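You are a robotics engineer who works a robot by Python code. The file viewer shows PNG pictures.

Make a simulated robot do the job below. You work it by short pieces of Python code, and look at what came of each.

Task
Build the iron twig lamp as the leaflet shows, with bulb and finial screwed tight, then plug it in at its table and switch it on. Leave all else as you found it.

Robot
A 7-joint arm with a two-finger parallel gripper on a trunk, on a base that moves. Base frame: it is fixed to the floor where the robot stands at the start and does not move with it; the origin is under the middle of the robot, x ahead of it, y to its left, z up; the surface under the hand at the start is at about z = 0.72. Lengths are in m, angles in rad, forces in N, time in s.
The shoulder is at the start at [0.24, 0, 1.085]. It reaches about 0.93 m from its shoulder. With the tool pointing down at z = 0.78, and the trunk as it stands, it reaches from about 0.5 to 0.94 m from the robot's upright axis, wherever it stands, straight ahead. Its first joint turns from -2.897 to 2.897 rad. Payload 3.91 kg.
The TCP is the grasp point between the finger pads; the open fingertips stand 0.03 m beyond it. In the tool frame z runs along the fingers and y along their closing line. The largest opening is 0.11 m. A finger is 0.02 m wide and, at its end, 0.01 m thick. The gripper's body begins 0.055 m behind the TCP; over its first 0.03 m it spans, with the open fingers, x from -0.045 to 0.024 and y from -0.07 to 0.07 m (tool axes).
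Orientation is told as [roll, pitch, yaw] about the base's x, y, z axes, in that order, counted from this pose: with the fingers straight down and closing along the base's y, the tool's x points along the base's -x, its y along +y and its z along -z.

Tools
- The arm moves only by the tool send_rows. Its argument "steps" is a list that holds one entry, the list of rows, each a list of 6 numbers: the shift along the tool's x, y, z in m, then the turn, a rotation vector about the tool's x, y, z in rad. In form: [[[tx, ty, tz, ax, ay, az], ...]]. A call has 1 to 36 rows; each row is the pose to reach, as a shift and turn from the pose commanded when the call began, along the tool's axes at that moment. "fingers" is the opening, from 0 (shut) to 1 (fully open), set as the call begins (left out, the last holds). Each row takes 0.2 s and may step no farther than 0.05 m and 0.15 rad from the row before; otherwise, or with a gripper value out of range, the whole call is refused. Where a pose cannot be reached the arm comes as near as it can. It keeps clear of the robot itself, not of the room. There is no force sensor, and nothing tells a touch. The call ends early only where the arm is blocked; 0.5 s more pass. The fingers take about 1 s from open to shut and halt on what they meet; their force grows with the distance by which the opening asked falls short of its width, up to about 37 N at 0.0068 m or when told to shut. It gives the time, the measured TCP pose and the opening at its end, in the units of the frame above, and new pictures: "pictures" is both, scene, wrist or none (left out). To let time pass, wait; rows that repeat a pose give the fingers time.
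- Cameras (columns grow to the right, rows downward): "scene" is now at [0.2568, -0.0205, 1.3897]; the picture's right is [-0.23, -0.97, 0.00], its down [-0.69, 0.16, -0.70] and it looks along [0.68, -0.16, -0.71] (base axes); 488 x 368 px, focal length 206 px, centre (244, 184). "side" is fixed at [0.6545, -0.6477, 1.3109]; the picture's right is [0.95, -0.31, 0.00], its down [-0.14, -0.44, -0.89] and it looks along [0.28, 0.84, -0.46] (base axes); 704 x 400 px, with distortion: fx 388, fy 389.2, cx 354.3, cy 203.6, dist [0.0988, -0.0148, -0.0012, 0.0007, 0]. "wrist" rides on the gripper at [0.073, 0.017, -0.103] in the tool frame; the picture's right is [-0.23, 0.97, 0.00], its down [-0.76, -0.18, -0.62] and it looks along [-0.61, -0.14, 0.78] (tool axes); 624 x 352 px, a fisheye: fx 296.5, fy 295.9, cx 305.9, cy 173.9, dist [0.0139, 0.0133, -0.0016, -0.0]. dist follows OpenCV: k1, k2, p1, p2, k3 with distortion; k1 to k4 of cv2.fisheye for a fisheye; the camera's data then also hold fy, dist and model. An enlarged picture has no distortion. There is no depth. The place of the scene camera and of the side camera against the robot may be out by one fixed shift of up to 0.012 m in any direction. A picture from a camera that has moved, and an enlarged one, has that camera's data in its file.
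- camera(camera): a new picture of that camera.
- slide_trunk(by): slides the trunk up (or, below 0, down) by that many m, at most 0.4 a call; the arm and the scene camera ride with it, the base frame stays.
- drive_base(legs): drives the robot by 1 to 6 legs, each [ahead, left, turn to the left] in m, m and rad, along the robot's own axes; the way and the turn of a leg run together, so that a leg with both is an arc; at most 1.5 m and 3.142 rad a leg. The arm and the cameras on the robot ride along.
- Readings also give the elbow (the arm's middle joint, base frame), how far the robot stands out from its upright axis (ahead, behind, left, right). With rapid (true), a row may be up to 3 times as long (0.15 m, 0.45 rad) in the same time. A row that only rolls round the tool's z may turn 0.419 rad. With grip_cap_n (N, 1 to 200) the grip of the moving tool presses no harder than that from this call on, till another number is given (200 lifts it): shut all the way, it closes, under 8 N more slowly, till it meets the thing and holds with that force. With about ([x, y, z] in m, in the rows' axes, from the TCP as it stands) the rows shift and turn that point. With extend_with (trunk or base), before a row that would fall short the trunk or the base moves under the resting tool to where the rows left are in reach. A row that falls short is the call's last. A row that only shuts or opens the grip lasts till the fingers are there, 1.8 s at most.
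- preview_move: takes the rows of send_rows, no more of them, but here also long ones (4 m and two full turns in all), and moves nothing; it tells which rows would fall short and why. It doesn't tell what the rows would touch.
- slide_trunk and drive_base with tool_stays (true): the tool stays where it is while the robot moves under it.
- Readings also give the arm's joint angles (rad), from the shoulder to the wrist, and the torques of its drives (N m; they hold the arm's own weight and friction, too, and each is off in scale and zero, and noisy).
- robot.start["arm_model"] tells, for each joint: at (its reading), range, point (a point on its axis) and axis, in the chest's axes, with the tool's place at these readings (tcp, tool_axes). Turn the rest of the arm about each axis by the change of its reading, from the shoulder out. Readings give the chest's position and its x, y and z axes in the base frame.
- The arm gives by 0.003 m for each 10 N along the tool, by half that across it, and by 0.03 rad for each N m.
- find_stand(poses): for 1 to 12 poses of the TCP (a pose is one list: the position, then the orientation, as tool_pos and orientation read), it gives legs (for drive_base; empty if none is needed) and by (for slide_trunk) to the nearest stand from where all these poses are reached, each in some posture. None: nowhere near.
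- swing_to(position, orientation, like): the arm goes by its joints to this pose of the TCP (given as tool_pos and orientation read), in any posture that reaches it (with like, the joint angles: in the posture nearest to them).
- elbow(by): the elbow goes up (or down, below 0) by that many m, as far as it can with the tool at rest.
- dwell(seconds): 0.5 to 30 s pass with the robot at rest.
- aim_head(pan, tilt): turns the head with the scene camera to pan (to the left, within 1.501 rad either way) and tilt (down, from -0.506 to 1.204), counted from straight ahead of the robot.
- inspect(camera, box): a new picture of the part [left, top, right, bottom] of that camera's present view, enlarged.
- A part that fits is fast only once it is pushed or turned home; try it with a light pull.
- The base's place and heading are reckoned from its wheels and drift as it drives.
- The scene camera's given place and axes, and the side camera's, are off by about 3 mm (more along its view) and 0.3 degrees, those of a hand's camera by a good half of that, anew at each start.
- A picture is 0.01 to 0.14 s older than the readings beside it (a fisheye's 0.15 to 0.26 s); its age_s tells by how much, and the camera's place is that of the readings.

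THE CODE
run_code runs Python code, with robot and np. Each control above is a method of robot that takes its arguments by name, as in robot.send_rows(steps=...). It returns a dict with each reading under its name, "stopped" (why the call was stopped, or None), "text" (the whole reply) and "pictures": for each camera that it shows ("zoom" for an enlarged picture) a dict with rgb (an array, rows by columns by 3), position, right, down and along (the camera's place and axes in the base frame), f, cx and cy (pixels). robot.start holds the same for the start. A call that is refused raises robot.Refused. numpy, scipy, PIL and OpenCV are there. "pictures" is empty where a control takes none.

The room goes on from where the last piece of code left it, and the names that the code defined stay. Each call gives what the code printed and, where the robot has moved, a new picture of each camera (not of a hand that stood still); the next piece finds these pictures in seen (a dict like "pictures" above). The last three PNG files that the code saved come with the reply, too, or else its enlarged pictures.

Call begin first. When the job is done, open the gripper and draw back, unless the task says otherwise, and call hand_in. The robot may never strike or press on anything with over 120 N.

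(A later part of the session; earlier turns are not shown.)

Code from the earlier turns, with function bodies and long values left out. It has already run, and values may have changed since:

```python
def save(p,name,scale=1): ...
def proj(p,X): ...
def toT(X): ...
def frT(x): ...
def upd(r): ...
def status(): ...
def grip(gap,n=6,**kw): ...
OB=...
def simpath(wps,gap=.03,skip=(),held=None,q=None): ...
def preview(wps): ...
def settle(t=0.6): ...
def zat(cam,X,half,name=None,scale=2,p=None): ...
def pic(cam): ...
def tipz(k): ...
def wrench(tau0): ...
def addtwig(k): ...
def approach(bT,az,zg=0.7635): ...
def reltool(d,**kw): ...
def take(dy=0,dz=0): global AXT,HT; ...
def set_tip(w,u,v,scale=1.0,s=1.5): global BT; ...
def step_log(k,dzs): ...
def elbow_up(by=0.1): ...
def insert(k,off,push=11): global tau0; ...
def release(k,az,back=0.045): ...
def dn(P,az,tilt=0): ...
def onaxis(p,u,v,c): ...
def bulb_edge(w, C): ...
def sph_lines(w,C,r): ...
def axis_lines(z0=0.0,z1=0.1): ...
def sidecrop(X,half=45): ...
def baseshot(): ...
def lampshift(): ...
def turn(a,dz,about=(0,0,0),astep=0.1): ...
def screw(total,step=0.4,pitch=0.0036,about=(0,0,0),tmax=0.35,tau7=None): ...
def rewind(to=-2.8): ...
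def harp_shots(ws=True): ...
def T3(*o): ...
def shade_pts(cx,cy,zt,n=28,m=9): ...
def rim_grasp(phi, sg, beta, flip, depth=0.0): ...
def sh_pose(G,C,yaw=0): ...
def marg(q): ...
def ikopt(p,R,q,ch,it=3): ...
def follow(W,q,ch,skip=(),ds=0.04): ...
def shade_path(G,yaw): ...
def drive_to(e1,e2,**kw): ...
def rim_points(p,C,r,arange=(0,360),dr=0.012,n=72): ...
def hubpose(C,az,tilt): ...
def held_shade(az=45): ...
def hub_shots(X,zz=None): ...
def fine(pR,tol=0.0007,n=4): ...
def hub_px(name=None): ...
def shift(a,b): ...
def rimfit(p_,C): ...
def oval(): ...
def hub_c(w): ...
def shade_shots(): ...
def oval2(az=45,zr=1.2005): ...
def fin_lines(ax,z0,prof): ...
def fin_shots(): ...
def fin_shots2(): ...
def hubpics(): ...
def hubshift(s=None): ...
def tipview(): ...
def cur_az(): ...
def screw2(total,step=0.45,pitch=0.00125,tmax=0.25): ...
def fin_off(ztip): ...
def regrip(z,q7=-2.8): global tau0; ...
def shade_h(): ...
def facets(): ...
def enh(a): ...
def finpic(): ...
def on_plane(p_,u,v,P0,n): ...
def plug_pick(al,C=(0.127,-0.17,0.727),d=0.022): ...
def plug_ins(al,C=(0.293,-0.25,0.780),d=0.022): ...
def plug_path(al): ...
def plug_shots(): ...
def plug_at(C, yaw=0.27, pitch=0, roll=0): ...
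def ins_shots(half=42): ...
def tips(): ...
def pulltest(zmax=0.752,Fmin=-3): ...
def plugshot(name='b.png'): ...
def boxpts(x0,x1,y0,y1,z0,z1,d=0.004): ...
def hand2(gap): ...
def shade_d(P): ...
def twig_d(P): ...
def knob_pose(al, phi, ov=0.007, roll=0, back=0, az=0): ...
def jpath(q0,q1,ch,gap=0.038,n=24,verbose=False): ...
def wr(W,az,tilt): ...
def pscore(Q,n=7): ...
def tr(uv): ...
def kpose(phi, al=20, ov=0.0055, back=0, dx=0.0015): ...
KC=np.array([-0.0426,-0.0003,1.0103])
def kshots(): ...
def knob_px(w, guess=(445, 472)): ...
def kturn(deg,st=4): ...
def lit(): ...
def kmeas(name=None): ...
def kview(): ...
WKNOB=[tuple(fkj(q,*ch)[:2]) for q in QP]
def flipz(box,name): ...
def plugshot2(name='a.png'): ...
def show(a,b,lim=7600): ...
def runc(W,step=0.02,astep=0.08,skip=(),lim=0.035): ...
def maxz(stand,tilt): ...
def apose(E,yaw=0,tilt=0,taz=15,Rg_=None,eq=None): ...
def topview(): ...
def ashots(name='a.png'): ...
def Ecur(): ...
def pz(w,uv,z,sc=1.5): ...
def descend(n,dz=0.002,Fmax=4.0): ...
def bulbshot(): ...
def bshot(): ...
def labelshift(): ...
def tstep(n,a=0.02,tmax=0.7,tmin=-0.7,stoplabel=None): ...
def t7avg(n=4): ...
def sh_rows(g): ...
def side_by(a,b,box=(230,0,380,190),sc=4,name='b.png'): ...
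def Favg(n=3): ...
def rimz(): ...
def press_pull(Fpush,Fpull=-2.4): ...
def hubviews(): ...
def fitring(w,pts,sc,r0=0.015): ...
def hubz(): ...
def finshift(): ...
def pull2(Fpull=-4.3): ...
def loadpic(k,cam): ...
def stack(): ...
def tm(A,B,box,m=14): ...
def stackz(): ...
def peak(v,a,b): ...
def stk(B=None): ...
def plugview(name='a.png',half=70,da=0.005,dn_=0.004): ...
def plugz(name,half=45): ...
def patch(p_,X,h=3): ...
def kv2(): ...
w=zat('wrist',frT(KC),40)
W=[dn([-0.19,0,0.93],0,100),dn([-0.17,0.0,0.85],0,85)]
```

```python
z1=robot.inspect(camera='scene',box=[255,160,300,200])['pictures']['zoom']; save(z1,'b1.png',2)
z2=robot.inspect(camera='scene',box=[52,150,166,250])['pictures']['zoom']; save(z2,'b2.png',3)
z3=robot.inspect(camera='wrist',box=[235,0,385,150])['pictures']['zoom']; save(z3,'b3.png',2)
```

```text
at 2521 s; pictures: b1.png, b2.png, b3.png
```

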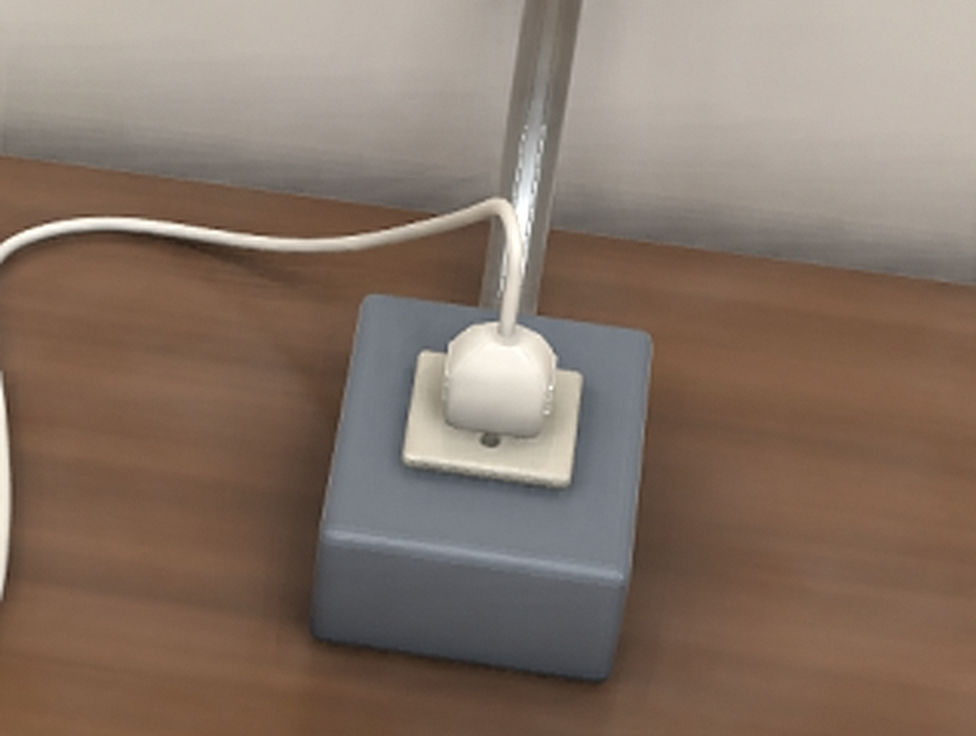

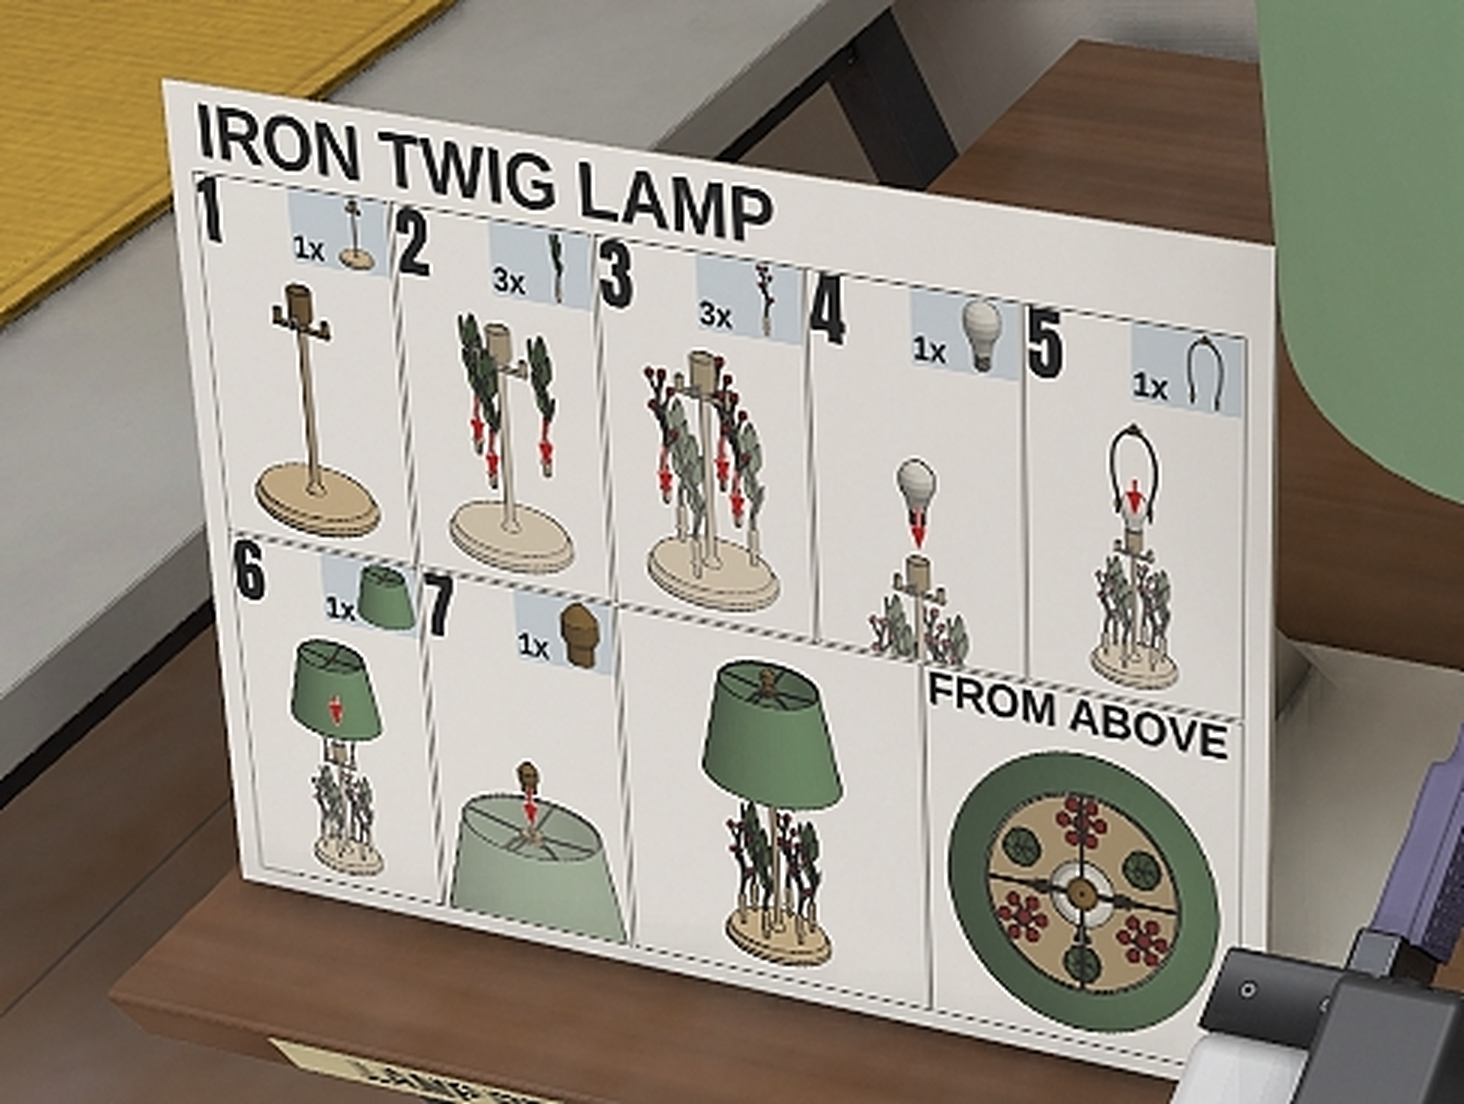

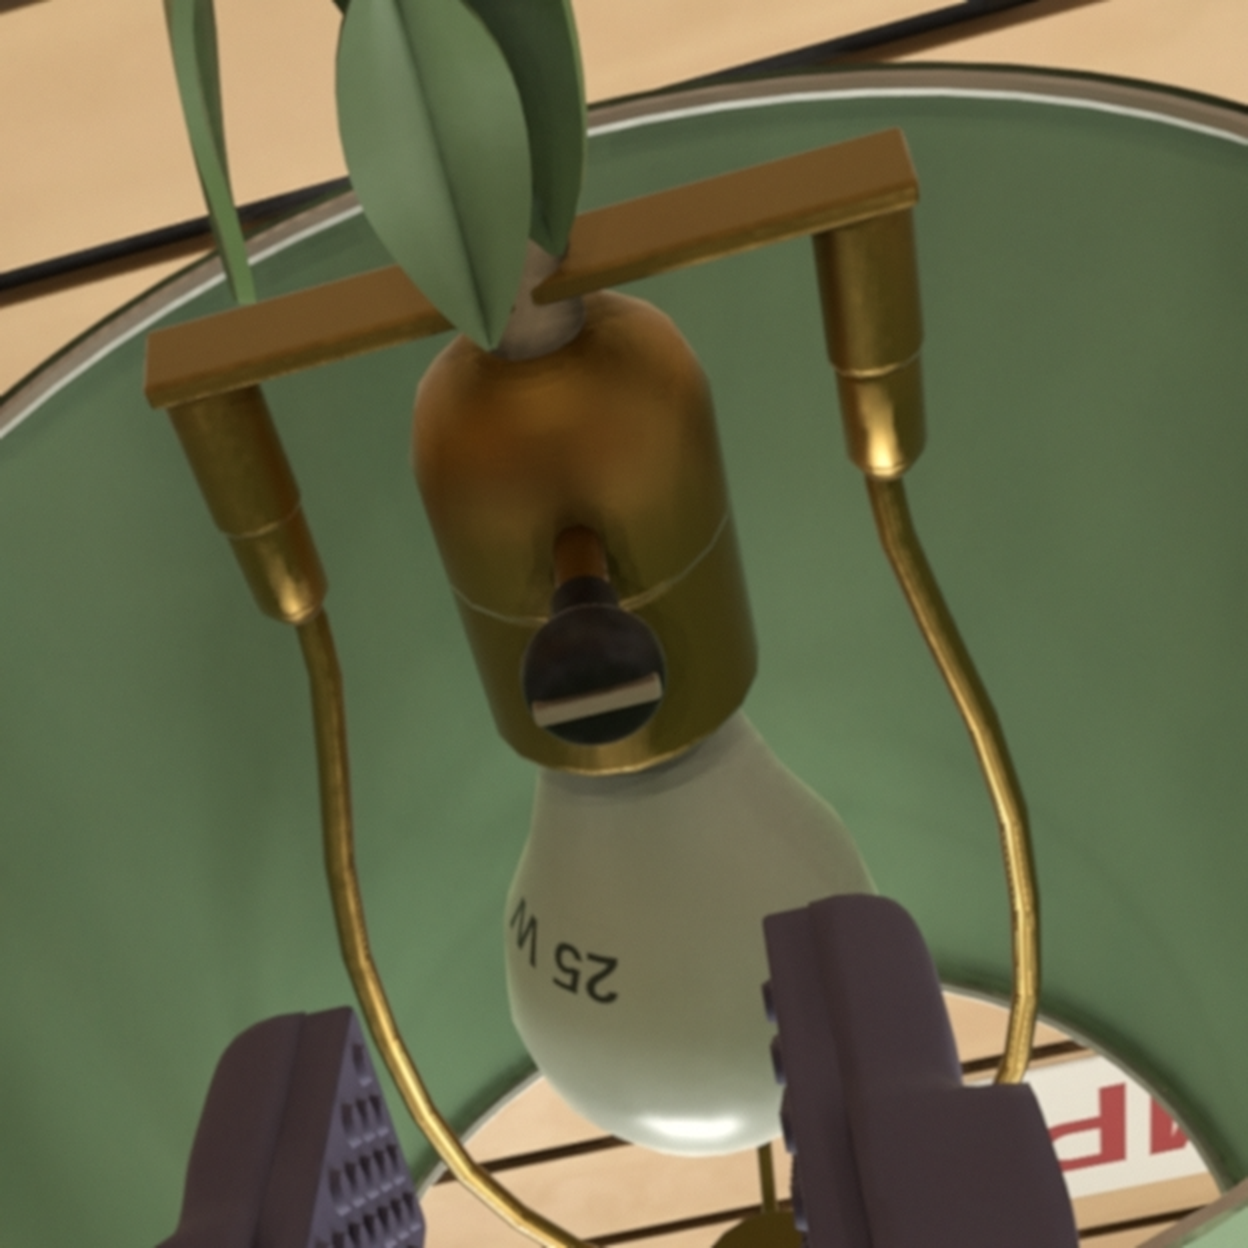

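```python
s=zat('side',frT([0,0,0.762]),56); save(s,'a.png',2)
s=zat('scene',frT([0,0,0.765]),36); save(s,'b.png',2.5)
W=[dn([-0.19,0,0.93],0,100),dn([-0.18,0.0,0.88],0,85),dn([-0.17,0.0,0.85],0,70)]
simpath(W,0.028); r=preview(W)
```

```text
wp [-0.19  0.    0.93] True arm 0.140 shade hand 0.055 LF lim 0.24 j3 [ 0.87  0.47 -2.33  2.24 -1.4  -1.58  1.25] elb [-0.38 -0.35  0.81]
wp [-0.18  0.    0.88] True arm 0.157 LF hand 0.063 LF lim 0.23 j3 [ 0.94  0.44 -2.34  2.25 -1.16 -1.61  1.23] elb [-0.39 -0.35  0.81]
wp [-0.17 -0.    0.85] True arm 0.140 LF hand 0.056 LF lim 0.24 j3 [ 1.    0.38 -2.29  2.27 -0.9  -1.62  1.14] elb [-0.41 -0.34  0.8 ]
every row is in reach
at 2521 s; pictures: scene, wrist, side, a.png, b.png
```

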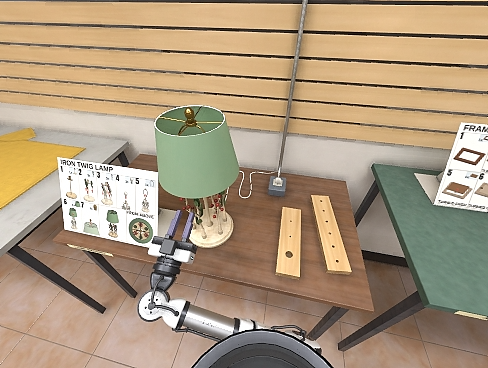

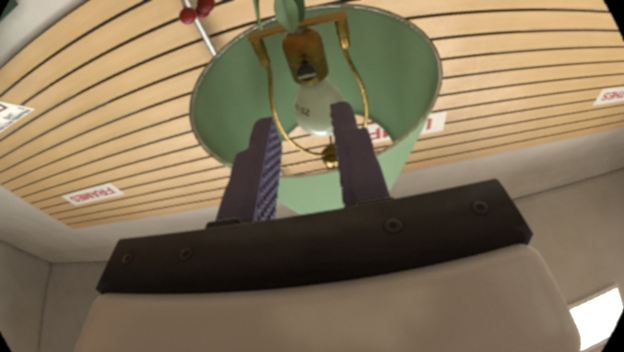

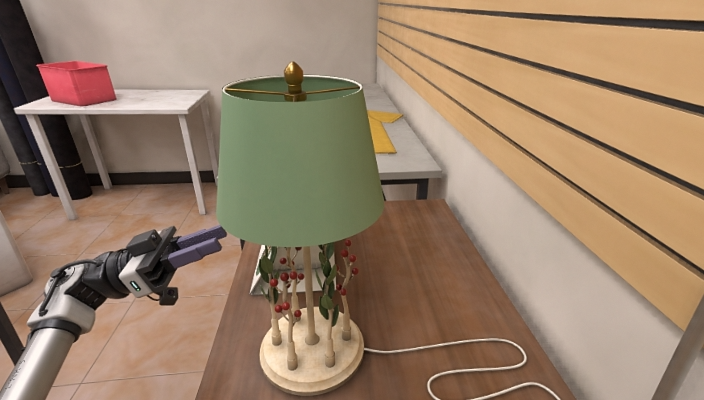

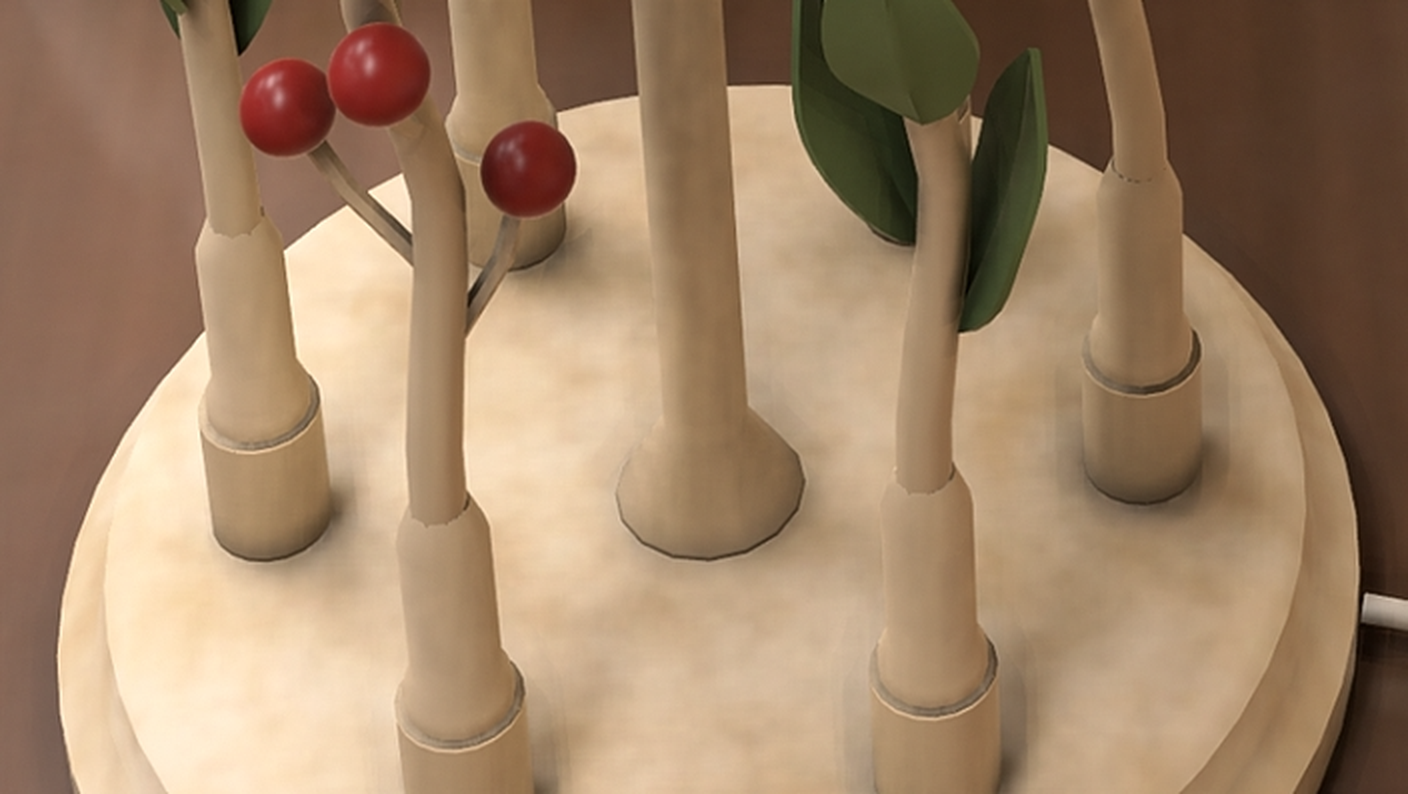

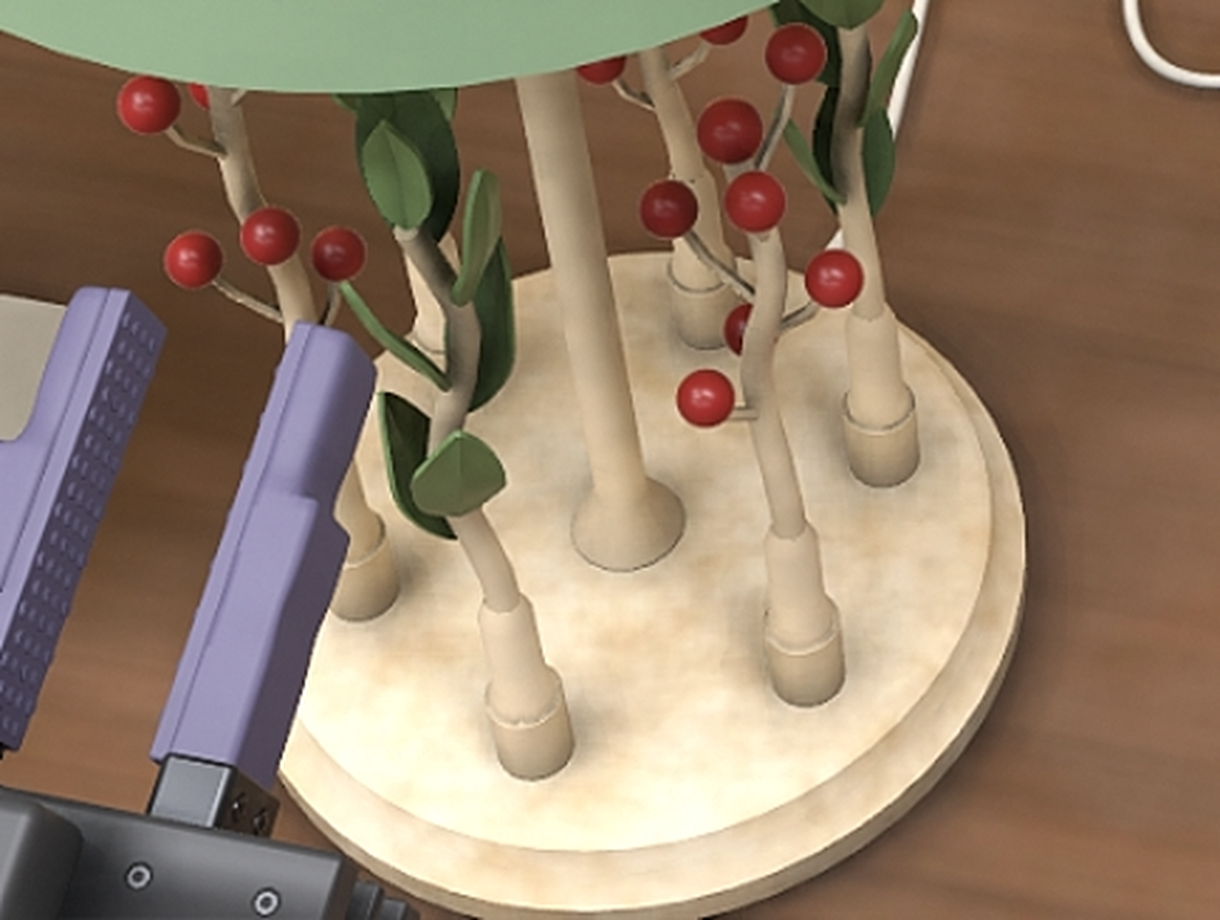

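```python
ok=runc(W,step=0.015,astep=0.08,lim=0.04)
SK={'LF':(-0.064,0),'LFL':(-0.032,0.0554),'LFR':(-0.032,-0.0554),'LBL':(0.032,0.0554),'LBR':(0.032,-0.0554),'LB':(0.064,0)}
w0=pic('wrist'); save(w0,'a.png',2)
print({k:np.round(proj(w0,frT([*v,0.7668]))[0],0) for k,v in SK.items()})
```

```text
t 2525.3 T [-0.1707  0.002   0.8494] z_tool(T) [ 0.9401  0.0004 -0.3408] x_tool(T) [-0.3408  0.0049 -0.9401] gap 0.0284 
 q [0.979, 0.379, -2.278, 2.264, -0.902, -1.632, 1.148] tau [-0.17, 0.77, 2.29, 7.46, -1.07, 0.49, 0.0] elbowT [-0.4057 -0.3374  0.804 ] chest z 1.1466
(np.float64(0.14033499229172477), 'LF')
{'LF': array([290.,  21.]), 'LFL': array([358.,  14.]), 'LFR': array([235.,  44.]), 'LBL': array([353.,  26.]), 'LBR': array([253.,  49.]), 'LB': array([304.,  40.])}
at 2525 s; pictures: scene, wrist, side, a.png
```

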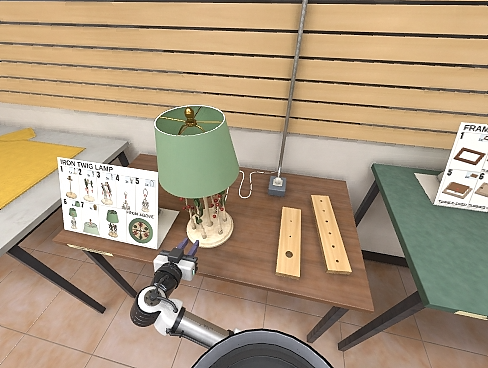

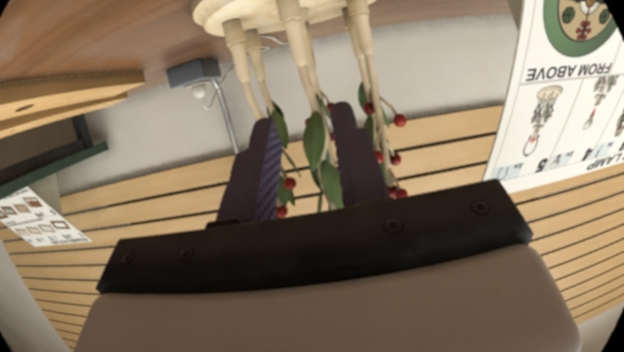

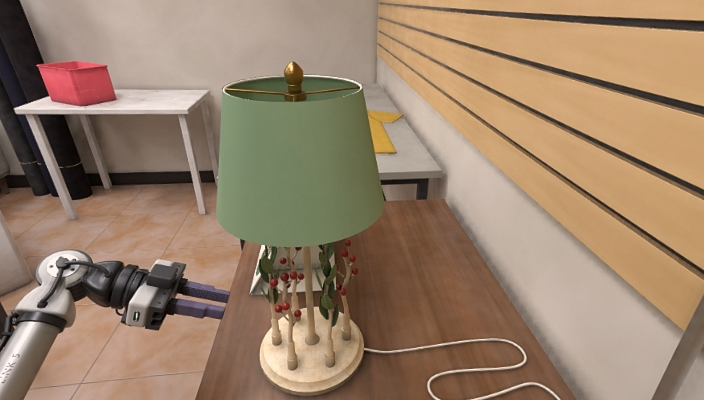

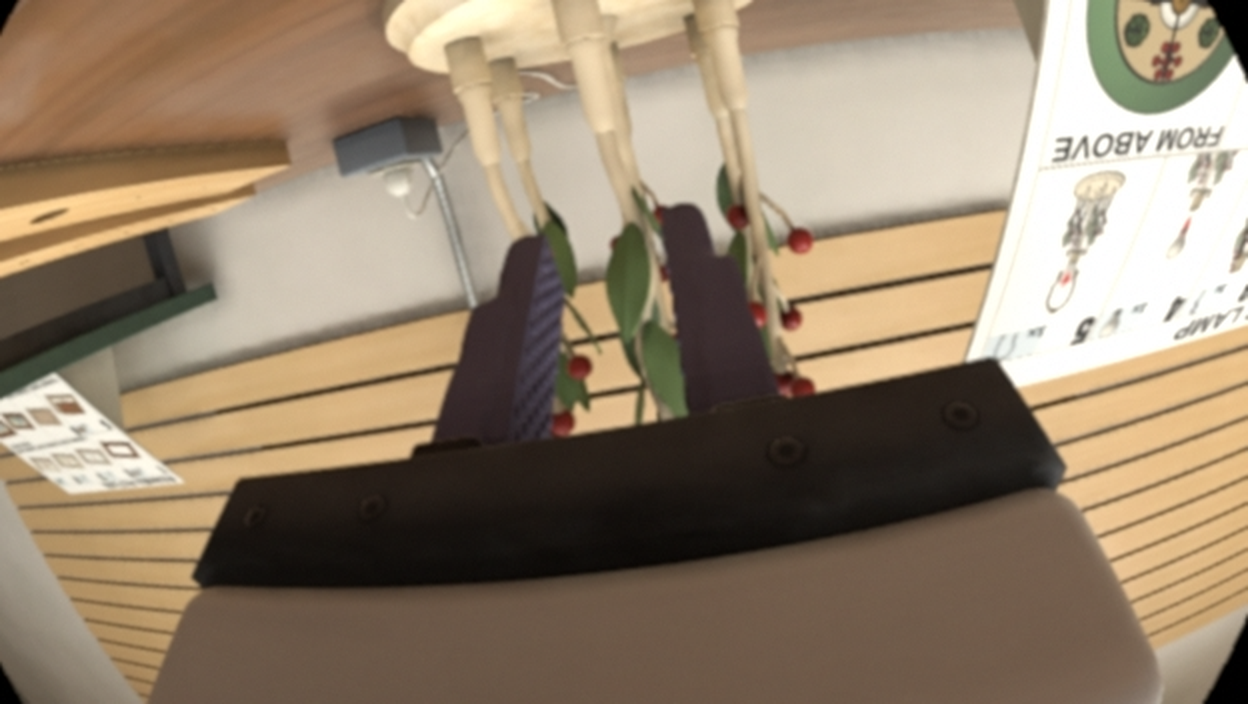

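```python
def rot180(z): return np.ascontiguousarray(z['rgb'][::-1,::-1])
z=robot.inspect(camera='wrist',box=[172,62,226,112])['pictures']['zoom']; save(rot180(z),'a.png',1.5)
z=robot.inspect(camera='wrist',box=[215,0,320,62])['pictures']['zoom']; save(rot180(z),'b.png',2)
z=robot.inspect(camera='wrist',box=[325,0,390,50])['pictures']['zoom']; save(rot180(z),'c.png',1.5)
```

```text
at 2525 s; pictures: a.png, b.png, c.png
```

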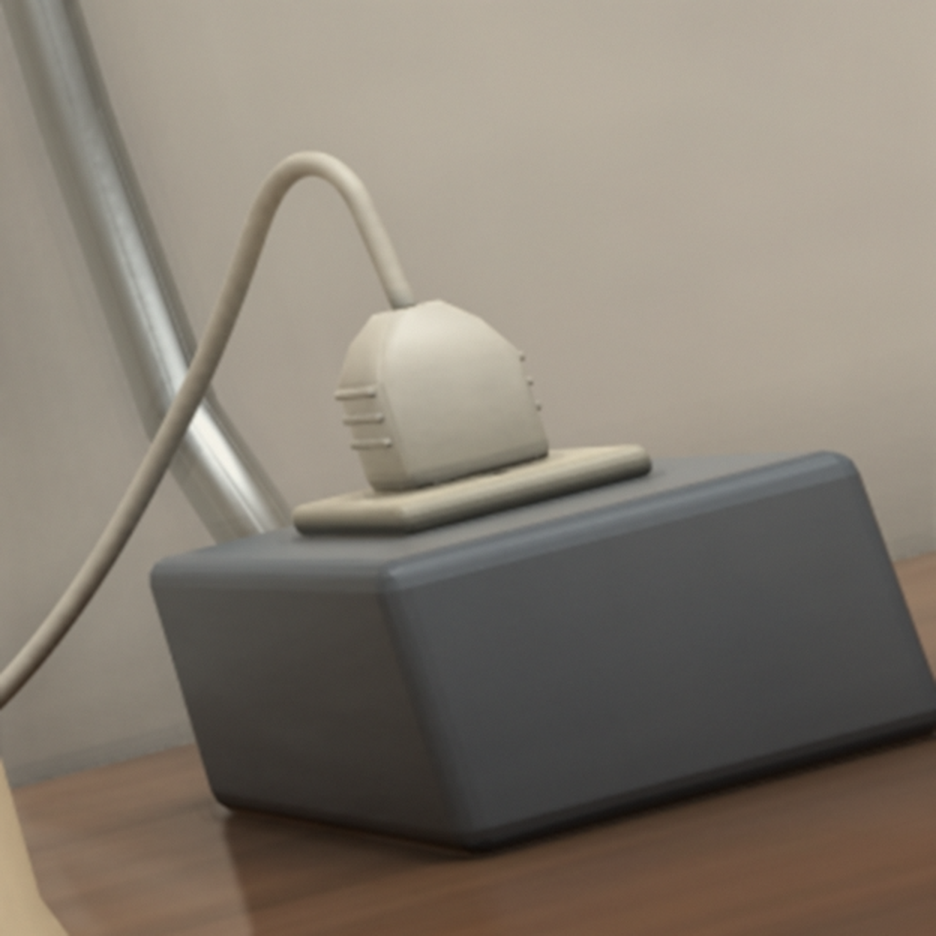

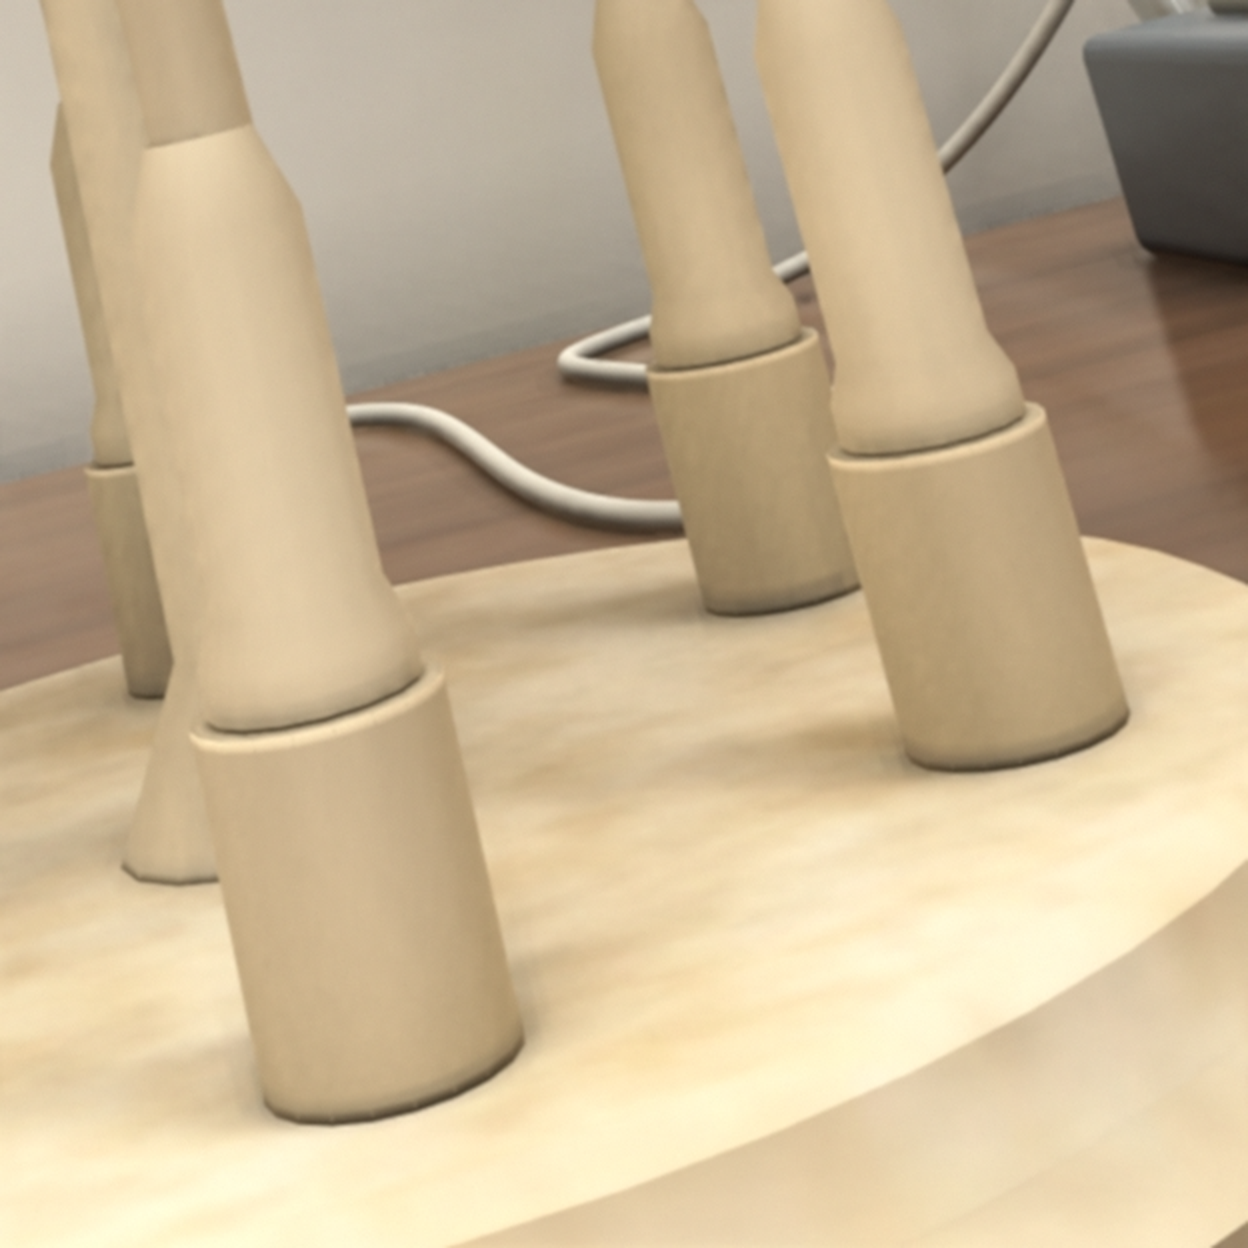

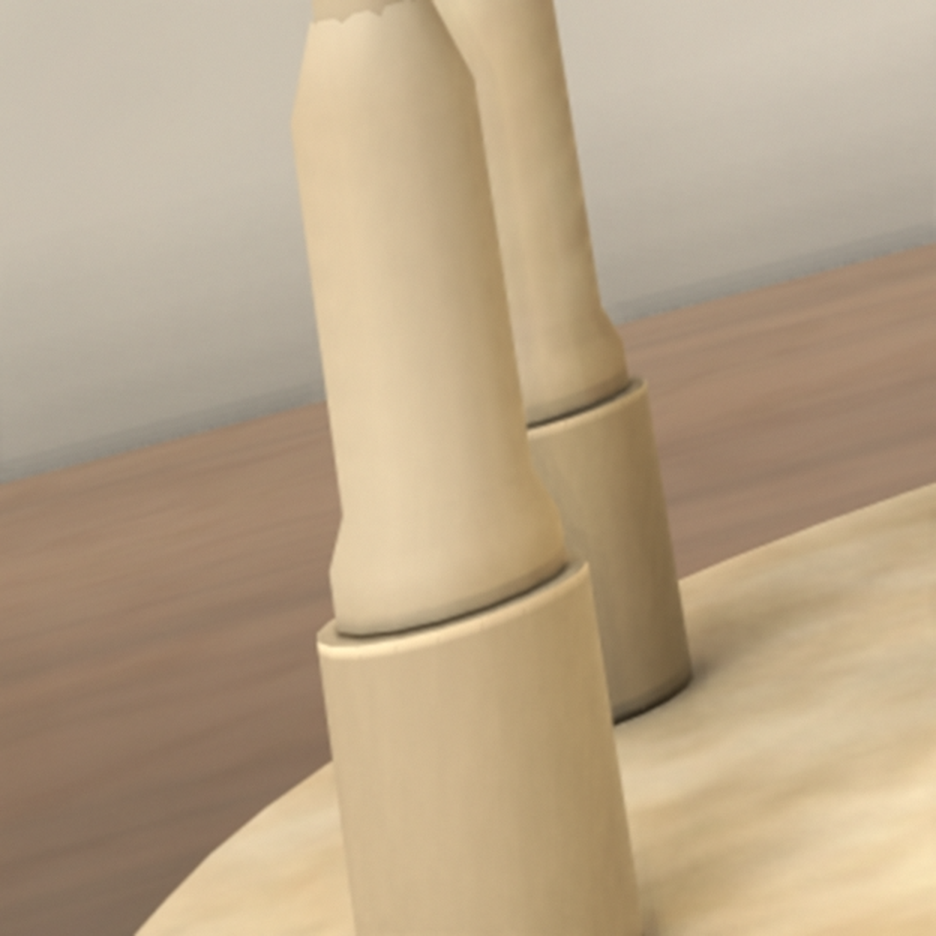

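```python
WA=[W[1],W[0]]+WKNOB[::-1]
simpath(WA,0.11); r=preview(WA)
print()
WB=[dn([-0.21,0.0,0.88],0,70),dn([-0.25,0.0,0.92],0,60),dn([-0.29,0.0,0.95],0,45)]
simpath(WB,0.11); r=preview(WB)
print({k:(np.round(o[:,:3].mean(0),2)) for k,o in OB.items()})
```

```text
wp [-0.18  0.    0.88] True arm 0.145 LF hand 0.064 table lim 0.23 j3 [ 0.92  0.44 -2.33  2.24 -1.16 -1.62  1.24] elb [-0.39 -0.35  0.81]
wp [-0.19  0.    0.93] True arm 0.160 LF hand 0.069 table lim 0.23 j3 [ 0.85  0.48 -2.32  2.24 -1.4  -1.59  1.25] elb [-0.38 -0.35  0.82]
wp [-0.208  0.     0.952] True arm 0.169 shade hand 0.087 table lim 0.23 j3 [ 0.81  0.51 -2.34  2.22 -1.57 -1.6   1.28] elb [-0.37 -0.35  0.82]
wp [-0.181 -0.066  0.951] True arm 0.148 shade hand 0.056 LF lim 0.23 j3 [ 0.94  0.5  -2.33  2.29 -1.49 -1.75  1.37] elb [-0.38 -0.37  0.82]
wp [-0.168 -0.13   0.949] True arm 0.134 shade hand 0.057 LF lim 0.13 j6 [ 1.07  0.5  -2.32  2.36 -1.42 -1.88  1.46] elb [-0.39 -0.38  0.82]
wp [-0.168 -0.191  0.947] True arm 0.131 shade hand 0.063 shade lim 0.01 j6 [ 1.19  0.49 -2.29  2.43 -1.35 -2.    1.57] elb [-0.41 -0.39  0.82]
wp [-0.132 -0.204  0.922] True arm 0.133 shade hand 0.089 shade lim 0.05 j6 [ 1.27  0.66 -2.32  2.43 -1.11 -1.85  1.61] elb [-0.4  -0.45  0.85]
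wp [-0.101 -0.221  0.901] True arm 0.138 shade hand 0.089 LFR lim 0.14 j4 [ 1.33  0.8  -2.3   2.42 -0.9  -1.68  1.61] elb [-0.41 -0.49  0.88]
wp [-0.074 -0.24   0.888] True arm 0.144 LFR hand 0.090 table lim 0.14 j4 [ 1.37  0.92 -2.25  2.42 -0.69 -1.52  1.57] elb [-0.41 -0.52  0.91]
wp [-0.052 -0.26   0.885] True arm 0.149 table hand 0.094 table lim 0.14 j4 [ 1.4   1.02 -2.16  2.42 -0.45 -1.38  1.49] elb [-0.41 -0.55  0.94]
every row is in reach

wp [-0.21  0.    0.88] True arm 0.154 LF hand 0.078 table lim 0.21 j4 [ 0.94  0.35 -2.33  2.36 -0.98 -1.75  1.08] elb [-0.41 -0.33  0.8 ]
wp [-0.25 -0.    0.92] True arm 0.175 shade hand 0.118 LF lim 0.08 j4 [ 0.91  0.16 -2.29  2.49 -0.98 -1.91  0.83] elb [-0.45 -0.27  0.79]
wp [-0.29 -0.    0.95] True arm 0.184 shade hand 0.154 LF lim -0.06 j6 [ 0.93 -0.15 -2.25  2.56 -1.06 -2.06  0.51] elb [-0.52 -0.18  0.79]
every row is in reach
{'stem': array([0.  , 0.  , 0.86]), 'sock': array([-0.01, -0.  ,  1.02]), 'leaflet': array([-0.01,  0.38,  0.86]), 'shade': array([-0.  , -0.  ,  1.12]), 'fin': array([0.  , 0.  , 1.21]), 'green': array([ 0.14, -0.75,  0.83]), 'conduit': array([ 0.43, -0.25,  1.17]), 'outlet': array([ 0.3 , -0.25,  0.74]), 'LBL': array([0.03, 0.06, 0.86]), 'LBR': array([ 0.03, -0.06,  0.86]), 'LF': array([-0.06, -0.  ,  0.86]), 'LFL': array([-0.03,  0.06,  0.86]), 'LFR': array([-0.03, -0.06,  0.86]), 'LB': array([0.06, 0.  , 0.86]), 'harp': array([ 0.  , -0.  ,  1.11]), 'shadetop': array([-0. ,  0. ,  1.2]), 'bulb': array([0.  , 0.  , 1.08]), 'sidecam': array([ 0.03, -0.54,  1.31])}
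at 2525 s; pictures: scene, wrist, side
```

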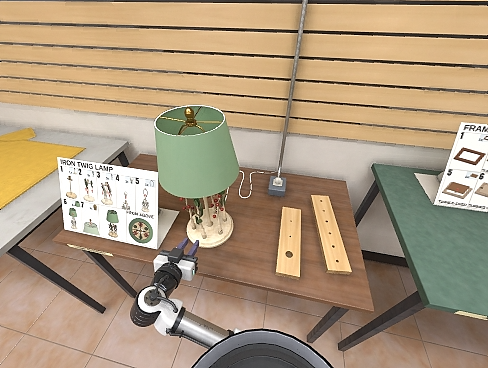

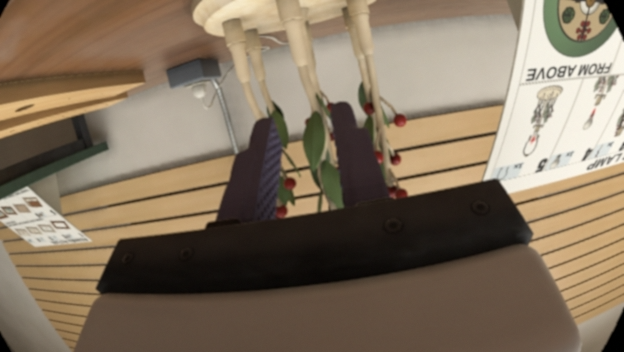

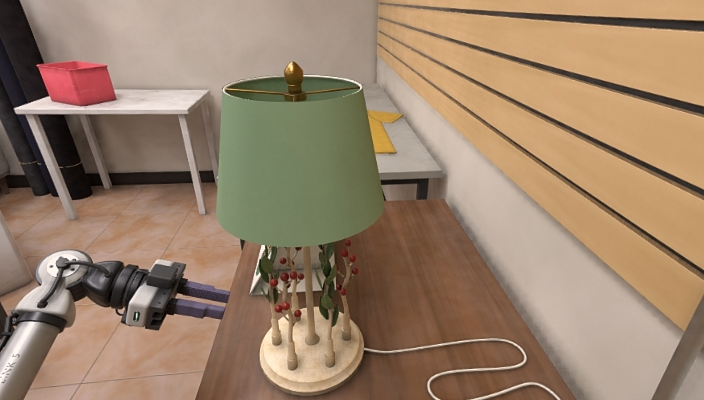

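```python
WB=[dn([-0.21,0.0,0.88],0,70),dn([-0.25,0.0,0.92],0,60),dn([-0.275,0.03,0.93],-8,58)]
simpath(WB,0.11); r=preview(WB)
if 'every row is in reach' in r['text']:
    ok=runc(WB,step=0.015,astep=0.08,lim=0.04)
    grip(0.11,7); settle()
    upd(robot.dwell(seconds=5))
    status(); print(stk(),shade_h(),lampshift(),lit())
    s=zat('scene',frT([0.29,-0.25,0.77]),26); save(s,'a.png',1.5)
    s=zat('side',frT([0,0,1.2]),60); save(s,'b.png',1.5)
    save(pic('scene'),'c.png',2)
```

```text
wp [-0.21  0.    0.88] True arm 0.154 LF hand 0.078 table lim 0.21 j4 [ 0.94  0.35 -2.33  2.36 -0.98 -1.75  1.08] elb [-0.41 -0.33  0.8 ]
wp [-0.25 -0.    0.92] True arm 0.175 shade hand 0.118 LF lim 0.08 j4 [ 0.91  0.16 -2.29  2.49 -0.98 -1.91  0.83] elb [-0.45 -0.27  0.79]
wp [-0.275  0.03   0.93 ] True arm 0.188 shade hand 0.152 LF lim 0.09 j6 [ 0.88 -0.09 -2.28  2.37 -1.22 -1.92  0.77] elb [-0.51 -0.2   0.79]
every row is in reach
t 2529.5 T [-0.2741  0.0306  0.9317] z_tool(T) [ 0.8367 -0.1159 -0.5352] x_tool(T) [-0.5303  0.0728 -0.8447] gap 0.0284 
 q [0.73, -0.126, -2.108, 2.37, -1.237, -1.89, 0.745] tau [-0.31, -4.38, -1.37, 5.91, -0.64, 0.79, 0.01] elbowT [-0.521  -0.1977  0.791 ] chest z 1.1456
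(np.float64(0.20207242034780865), 'shade')
t 2537.6 T [-0.2741  0.0305  0.9317] z_tool(T) [ 0.8367 -0.1159 -0.5352] x_tool(T) [-0.5303  0.0728 -0.8447] gap 0.1098 
 q [0.73, -0.126, -2.108, 2.37, -1.236, -1.89, 0.745] tau [-0.14, -4.25, -1.08, 5.59, -0.64, 0.76, 0.0] elbowT [-0.521  -0.1977  0.791 ] chest z 1.1456
[ 20.8 154.3 247.  199.3] 237 [(0, 0), (0, 0), (0, 0)] [115. 128.  94.]
at 2538 s; pictures: scene, wrist, side, a.png, b.png, c.png
```

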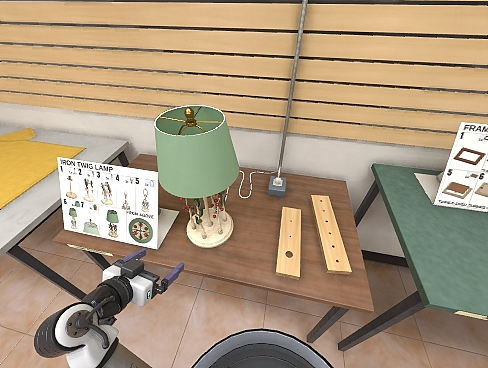

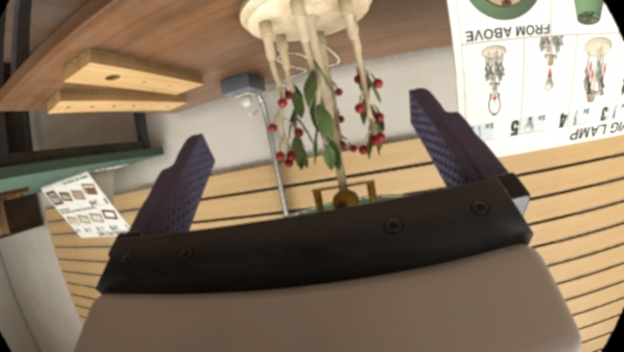

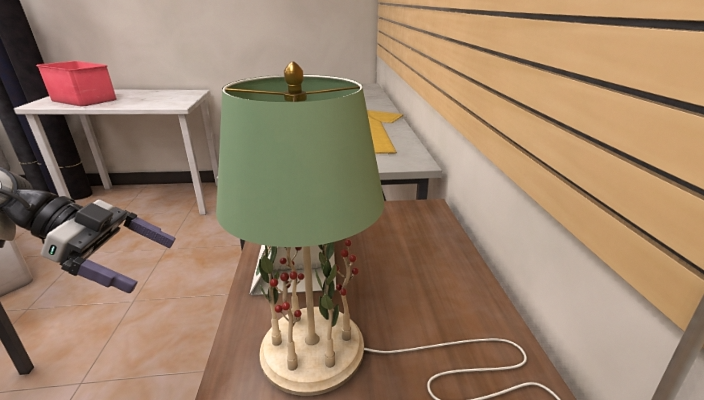

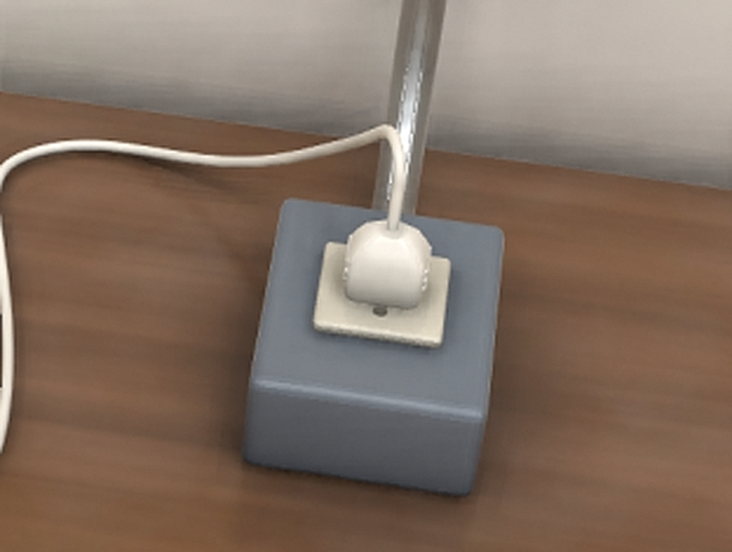

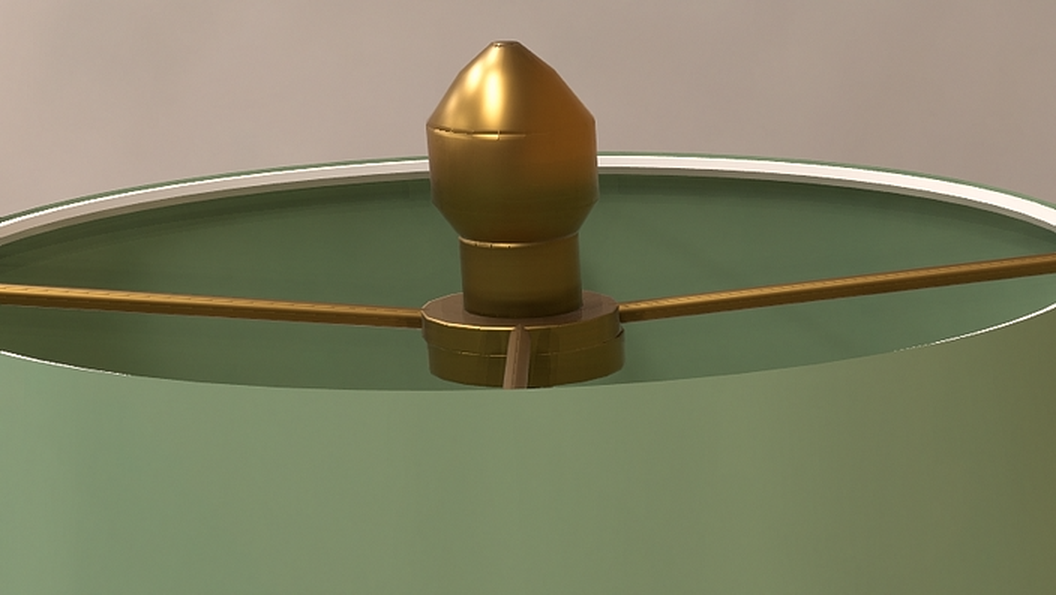

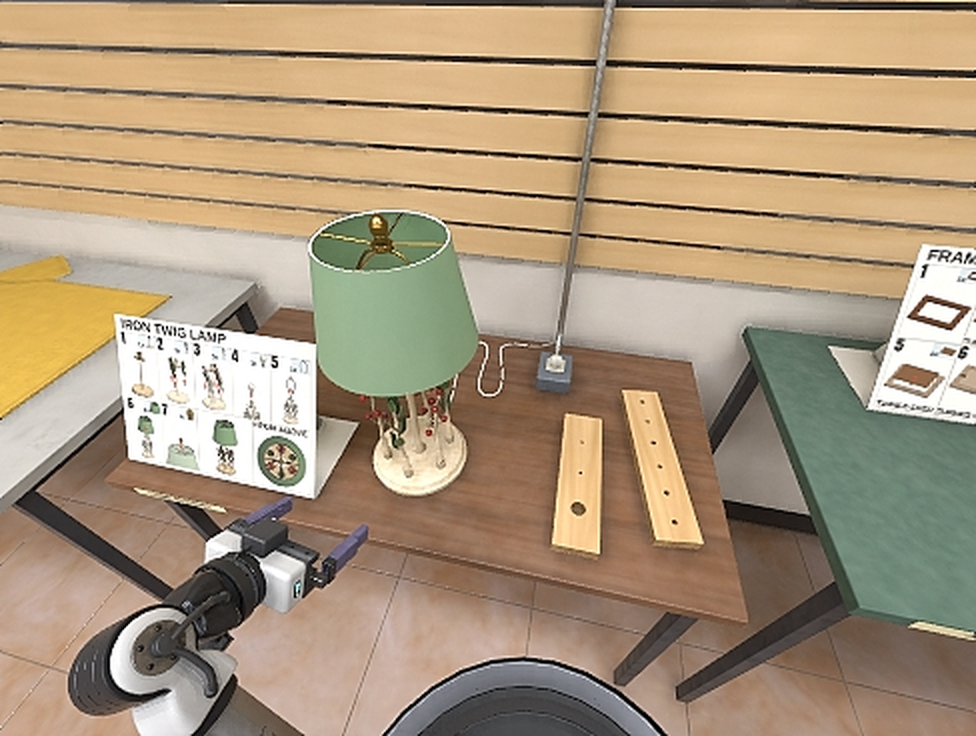

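Request:
hand_in()

```text
Handed in.
```

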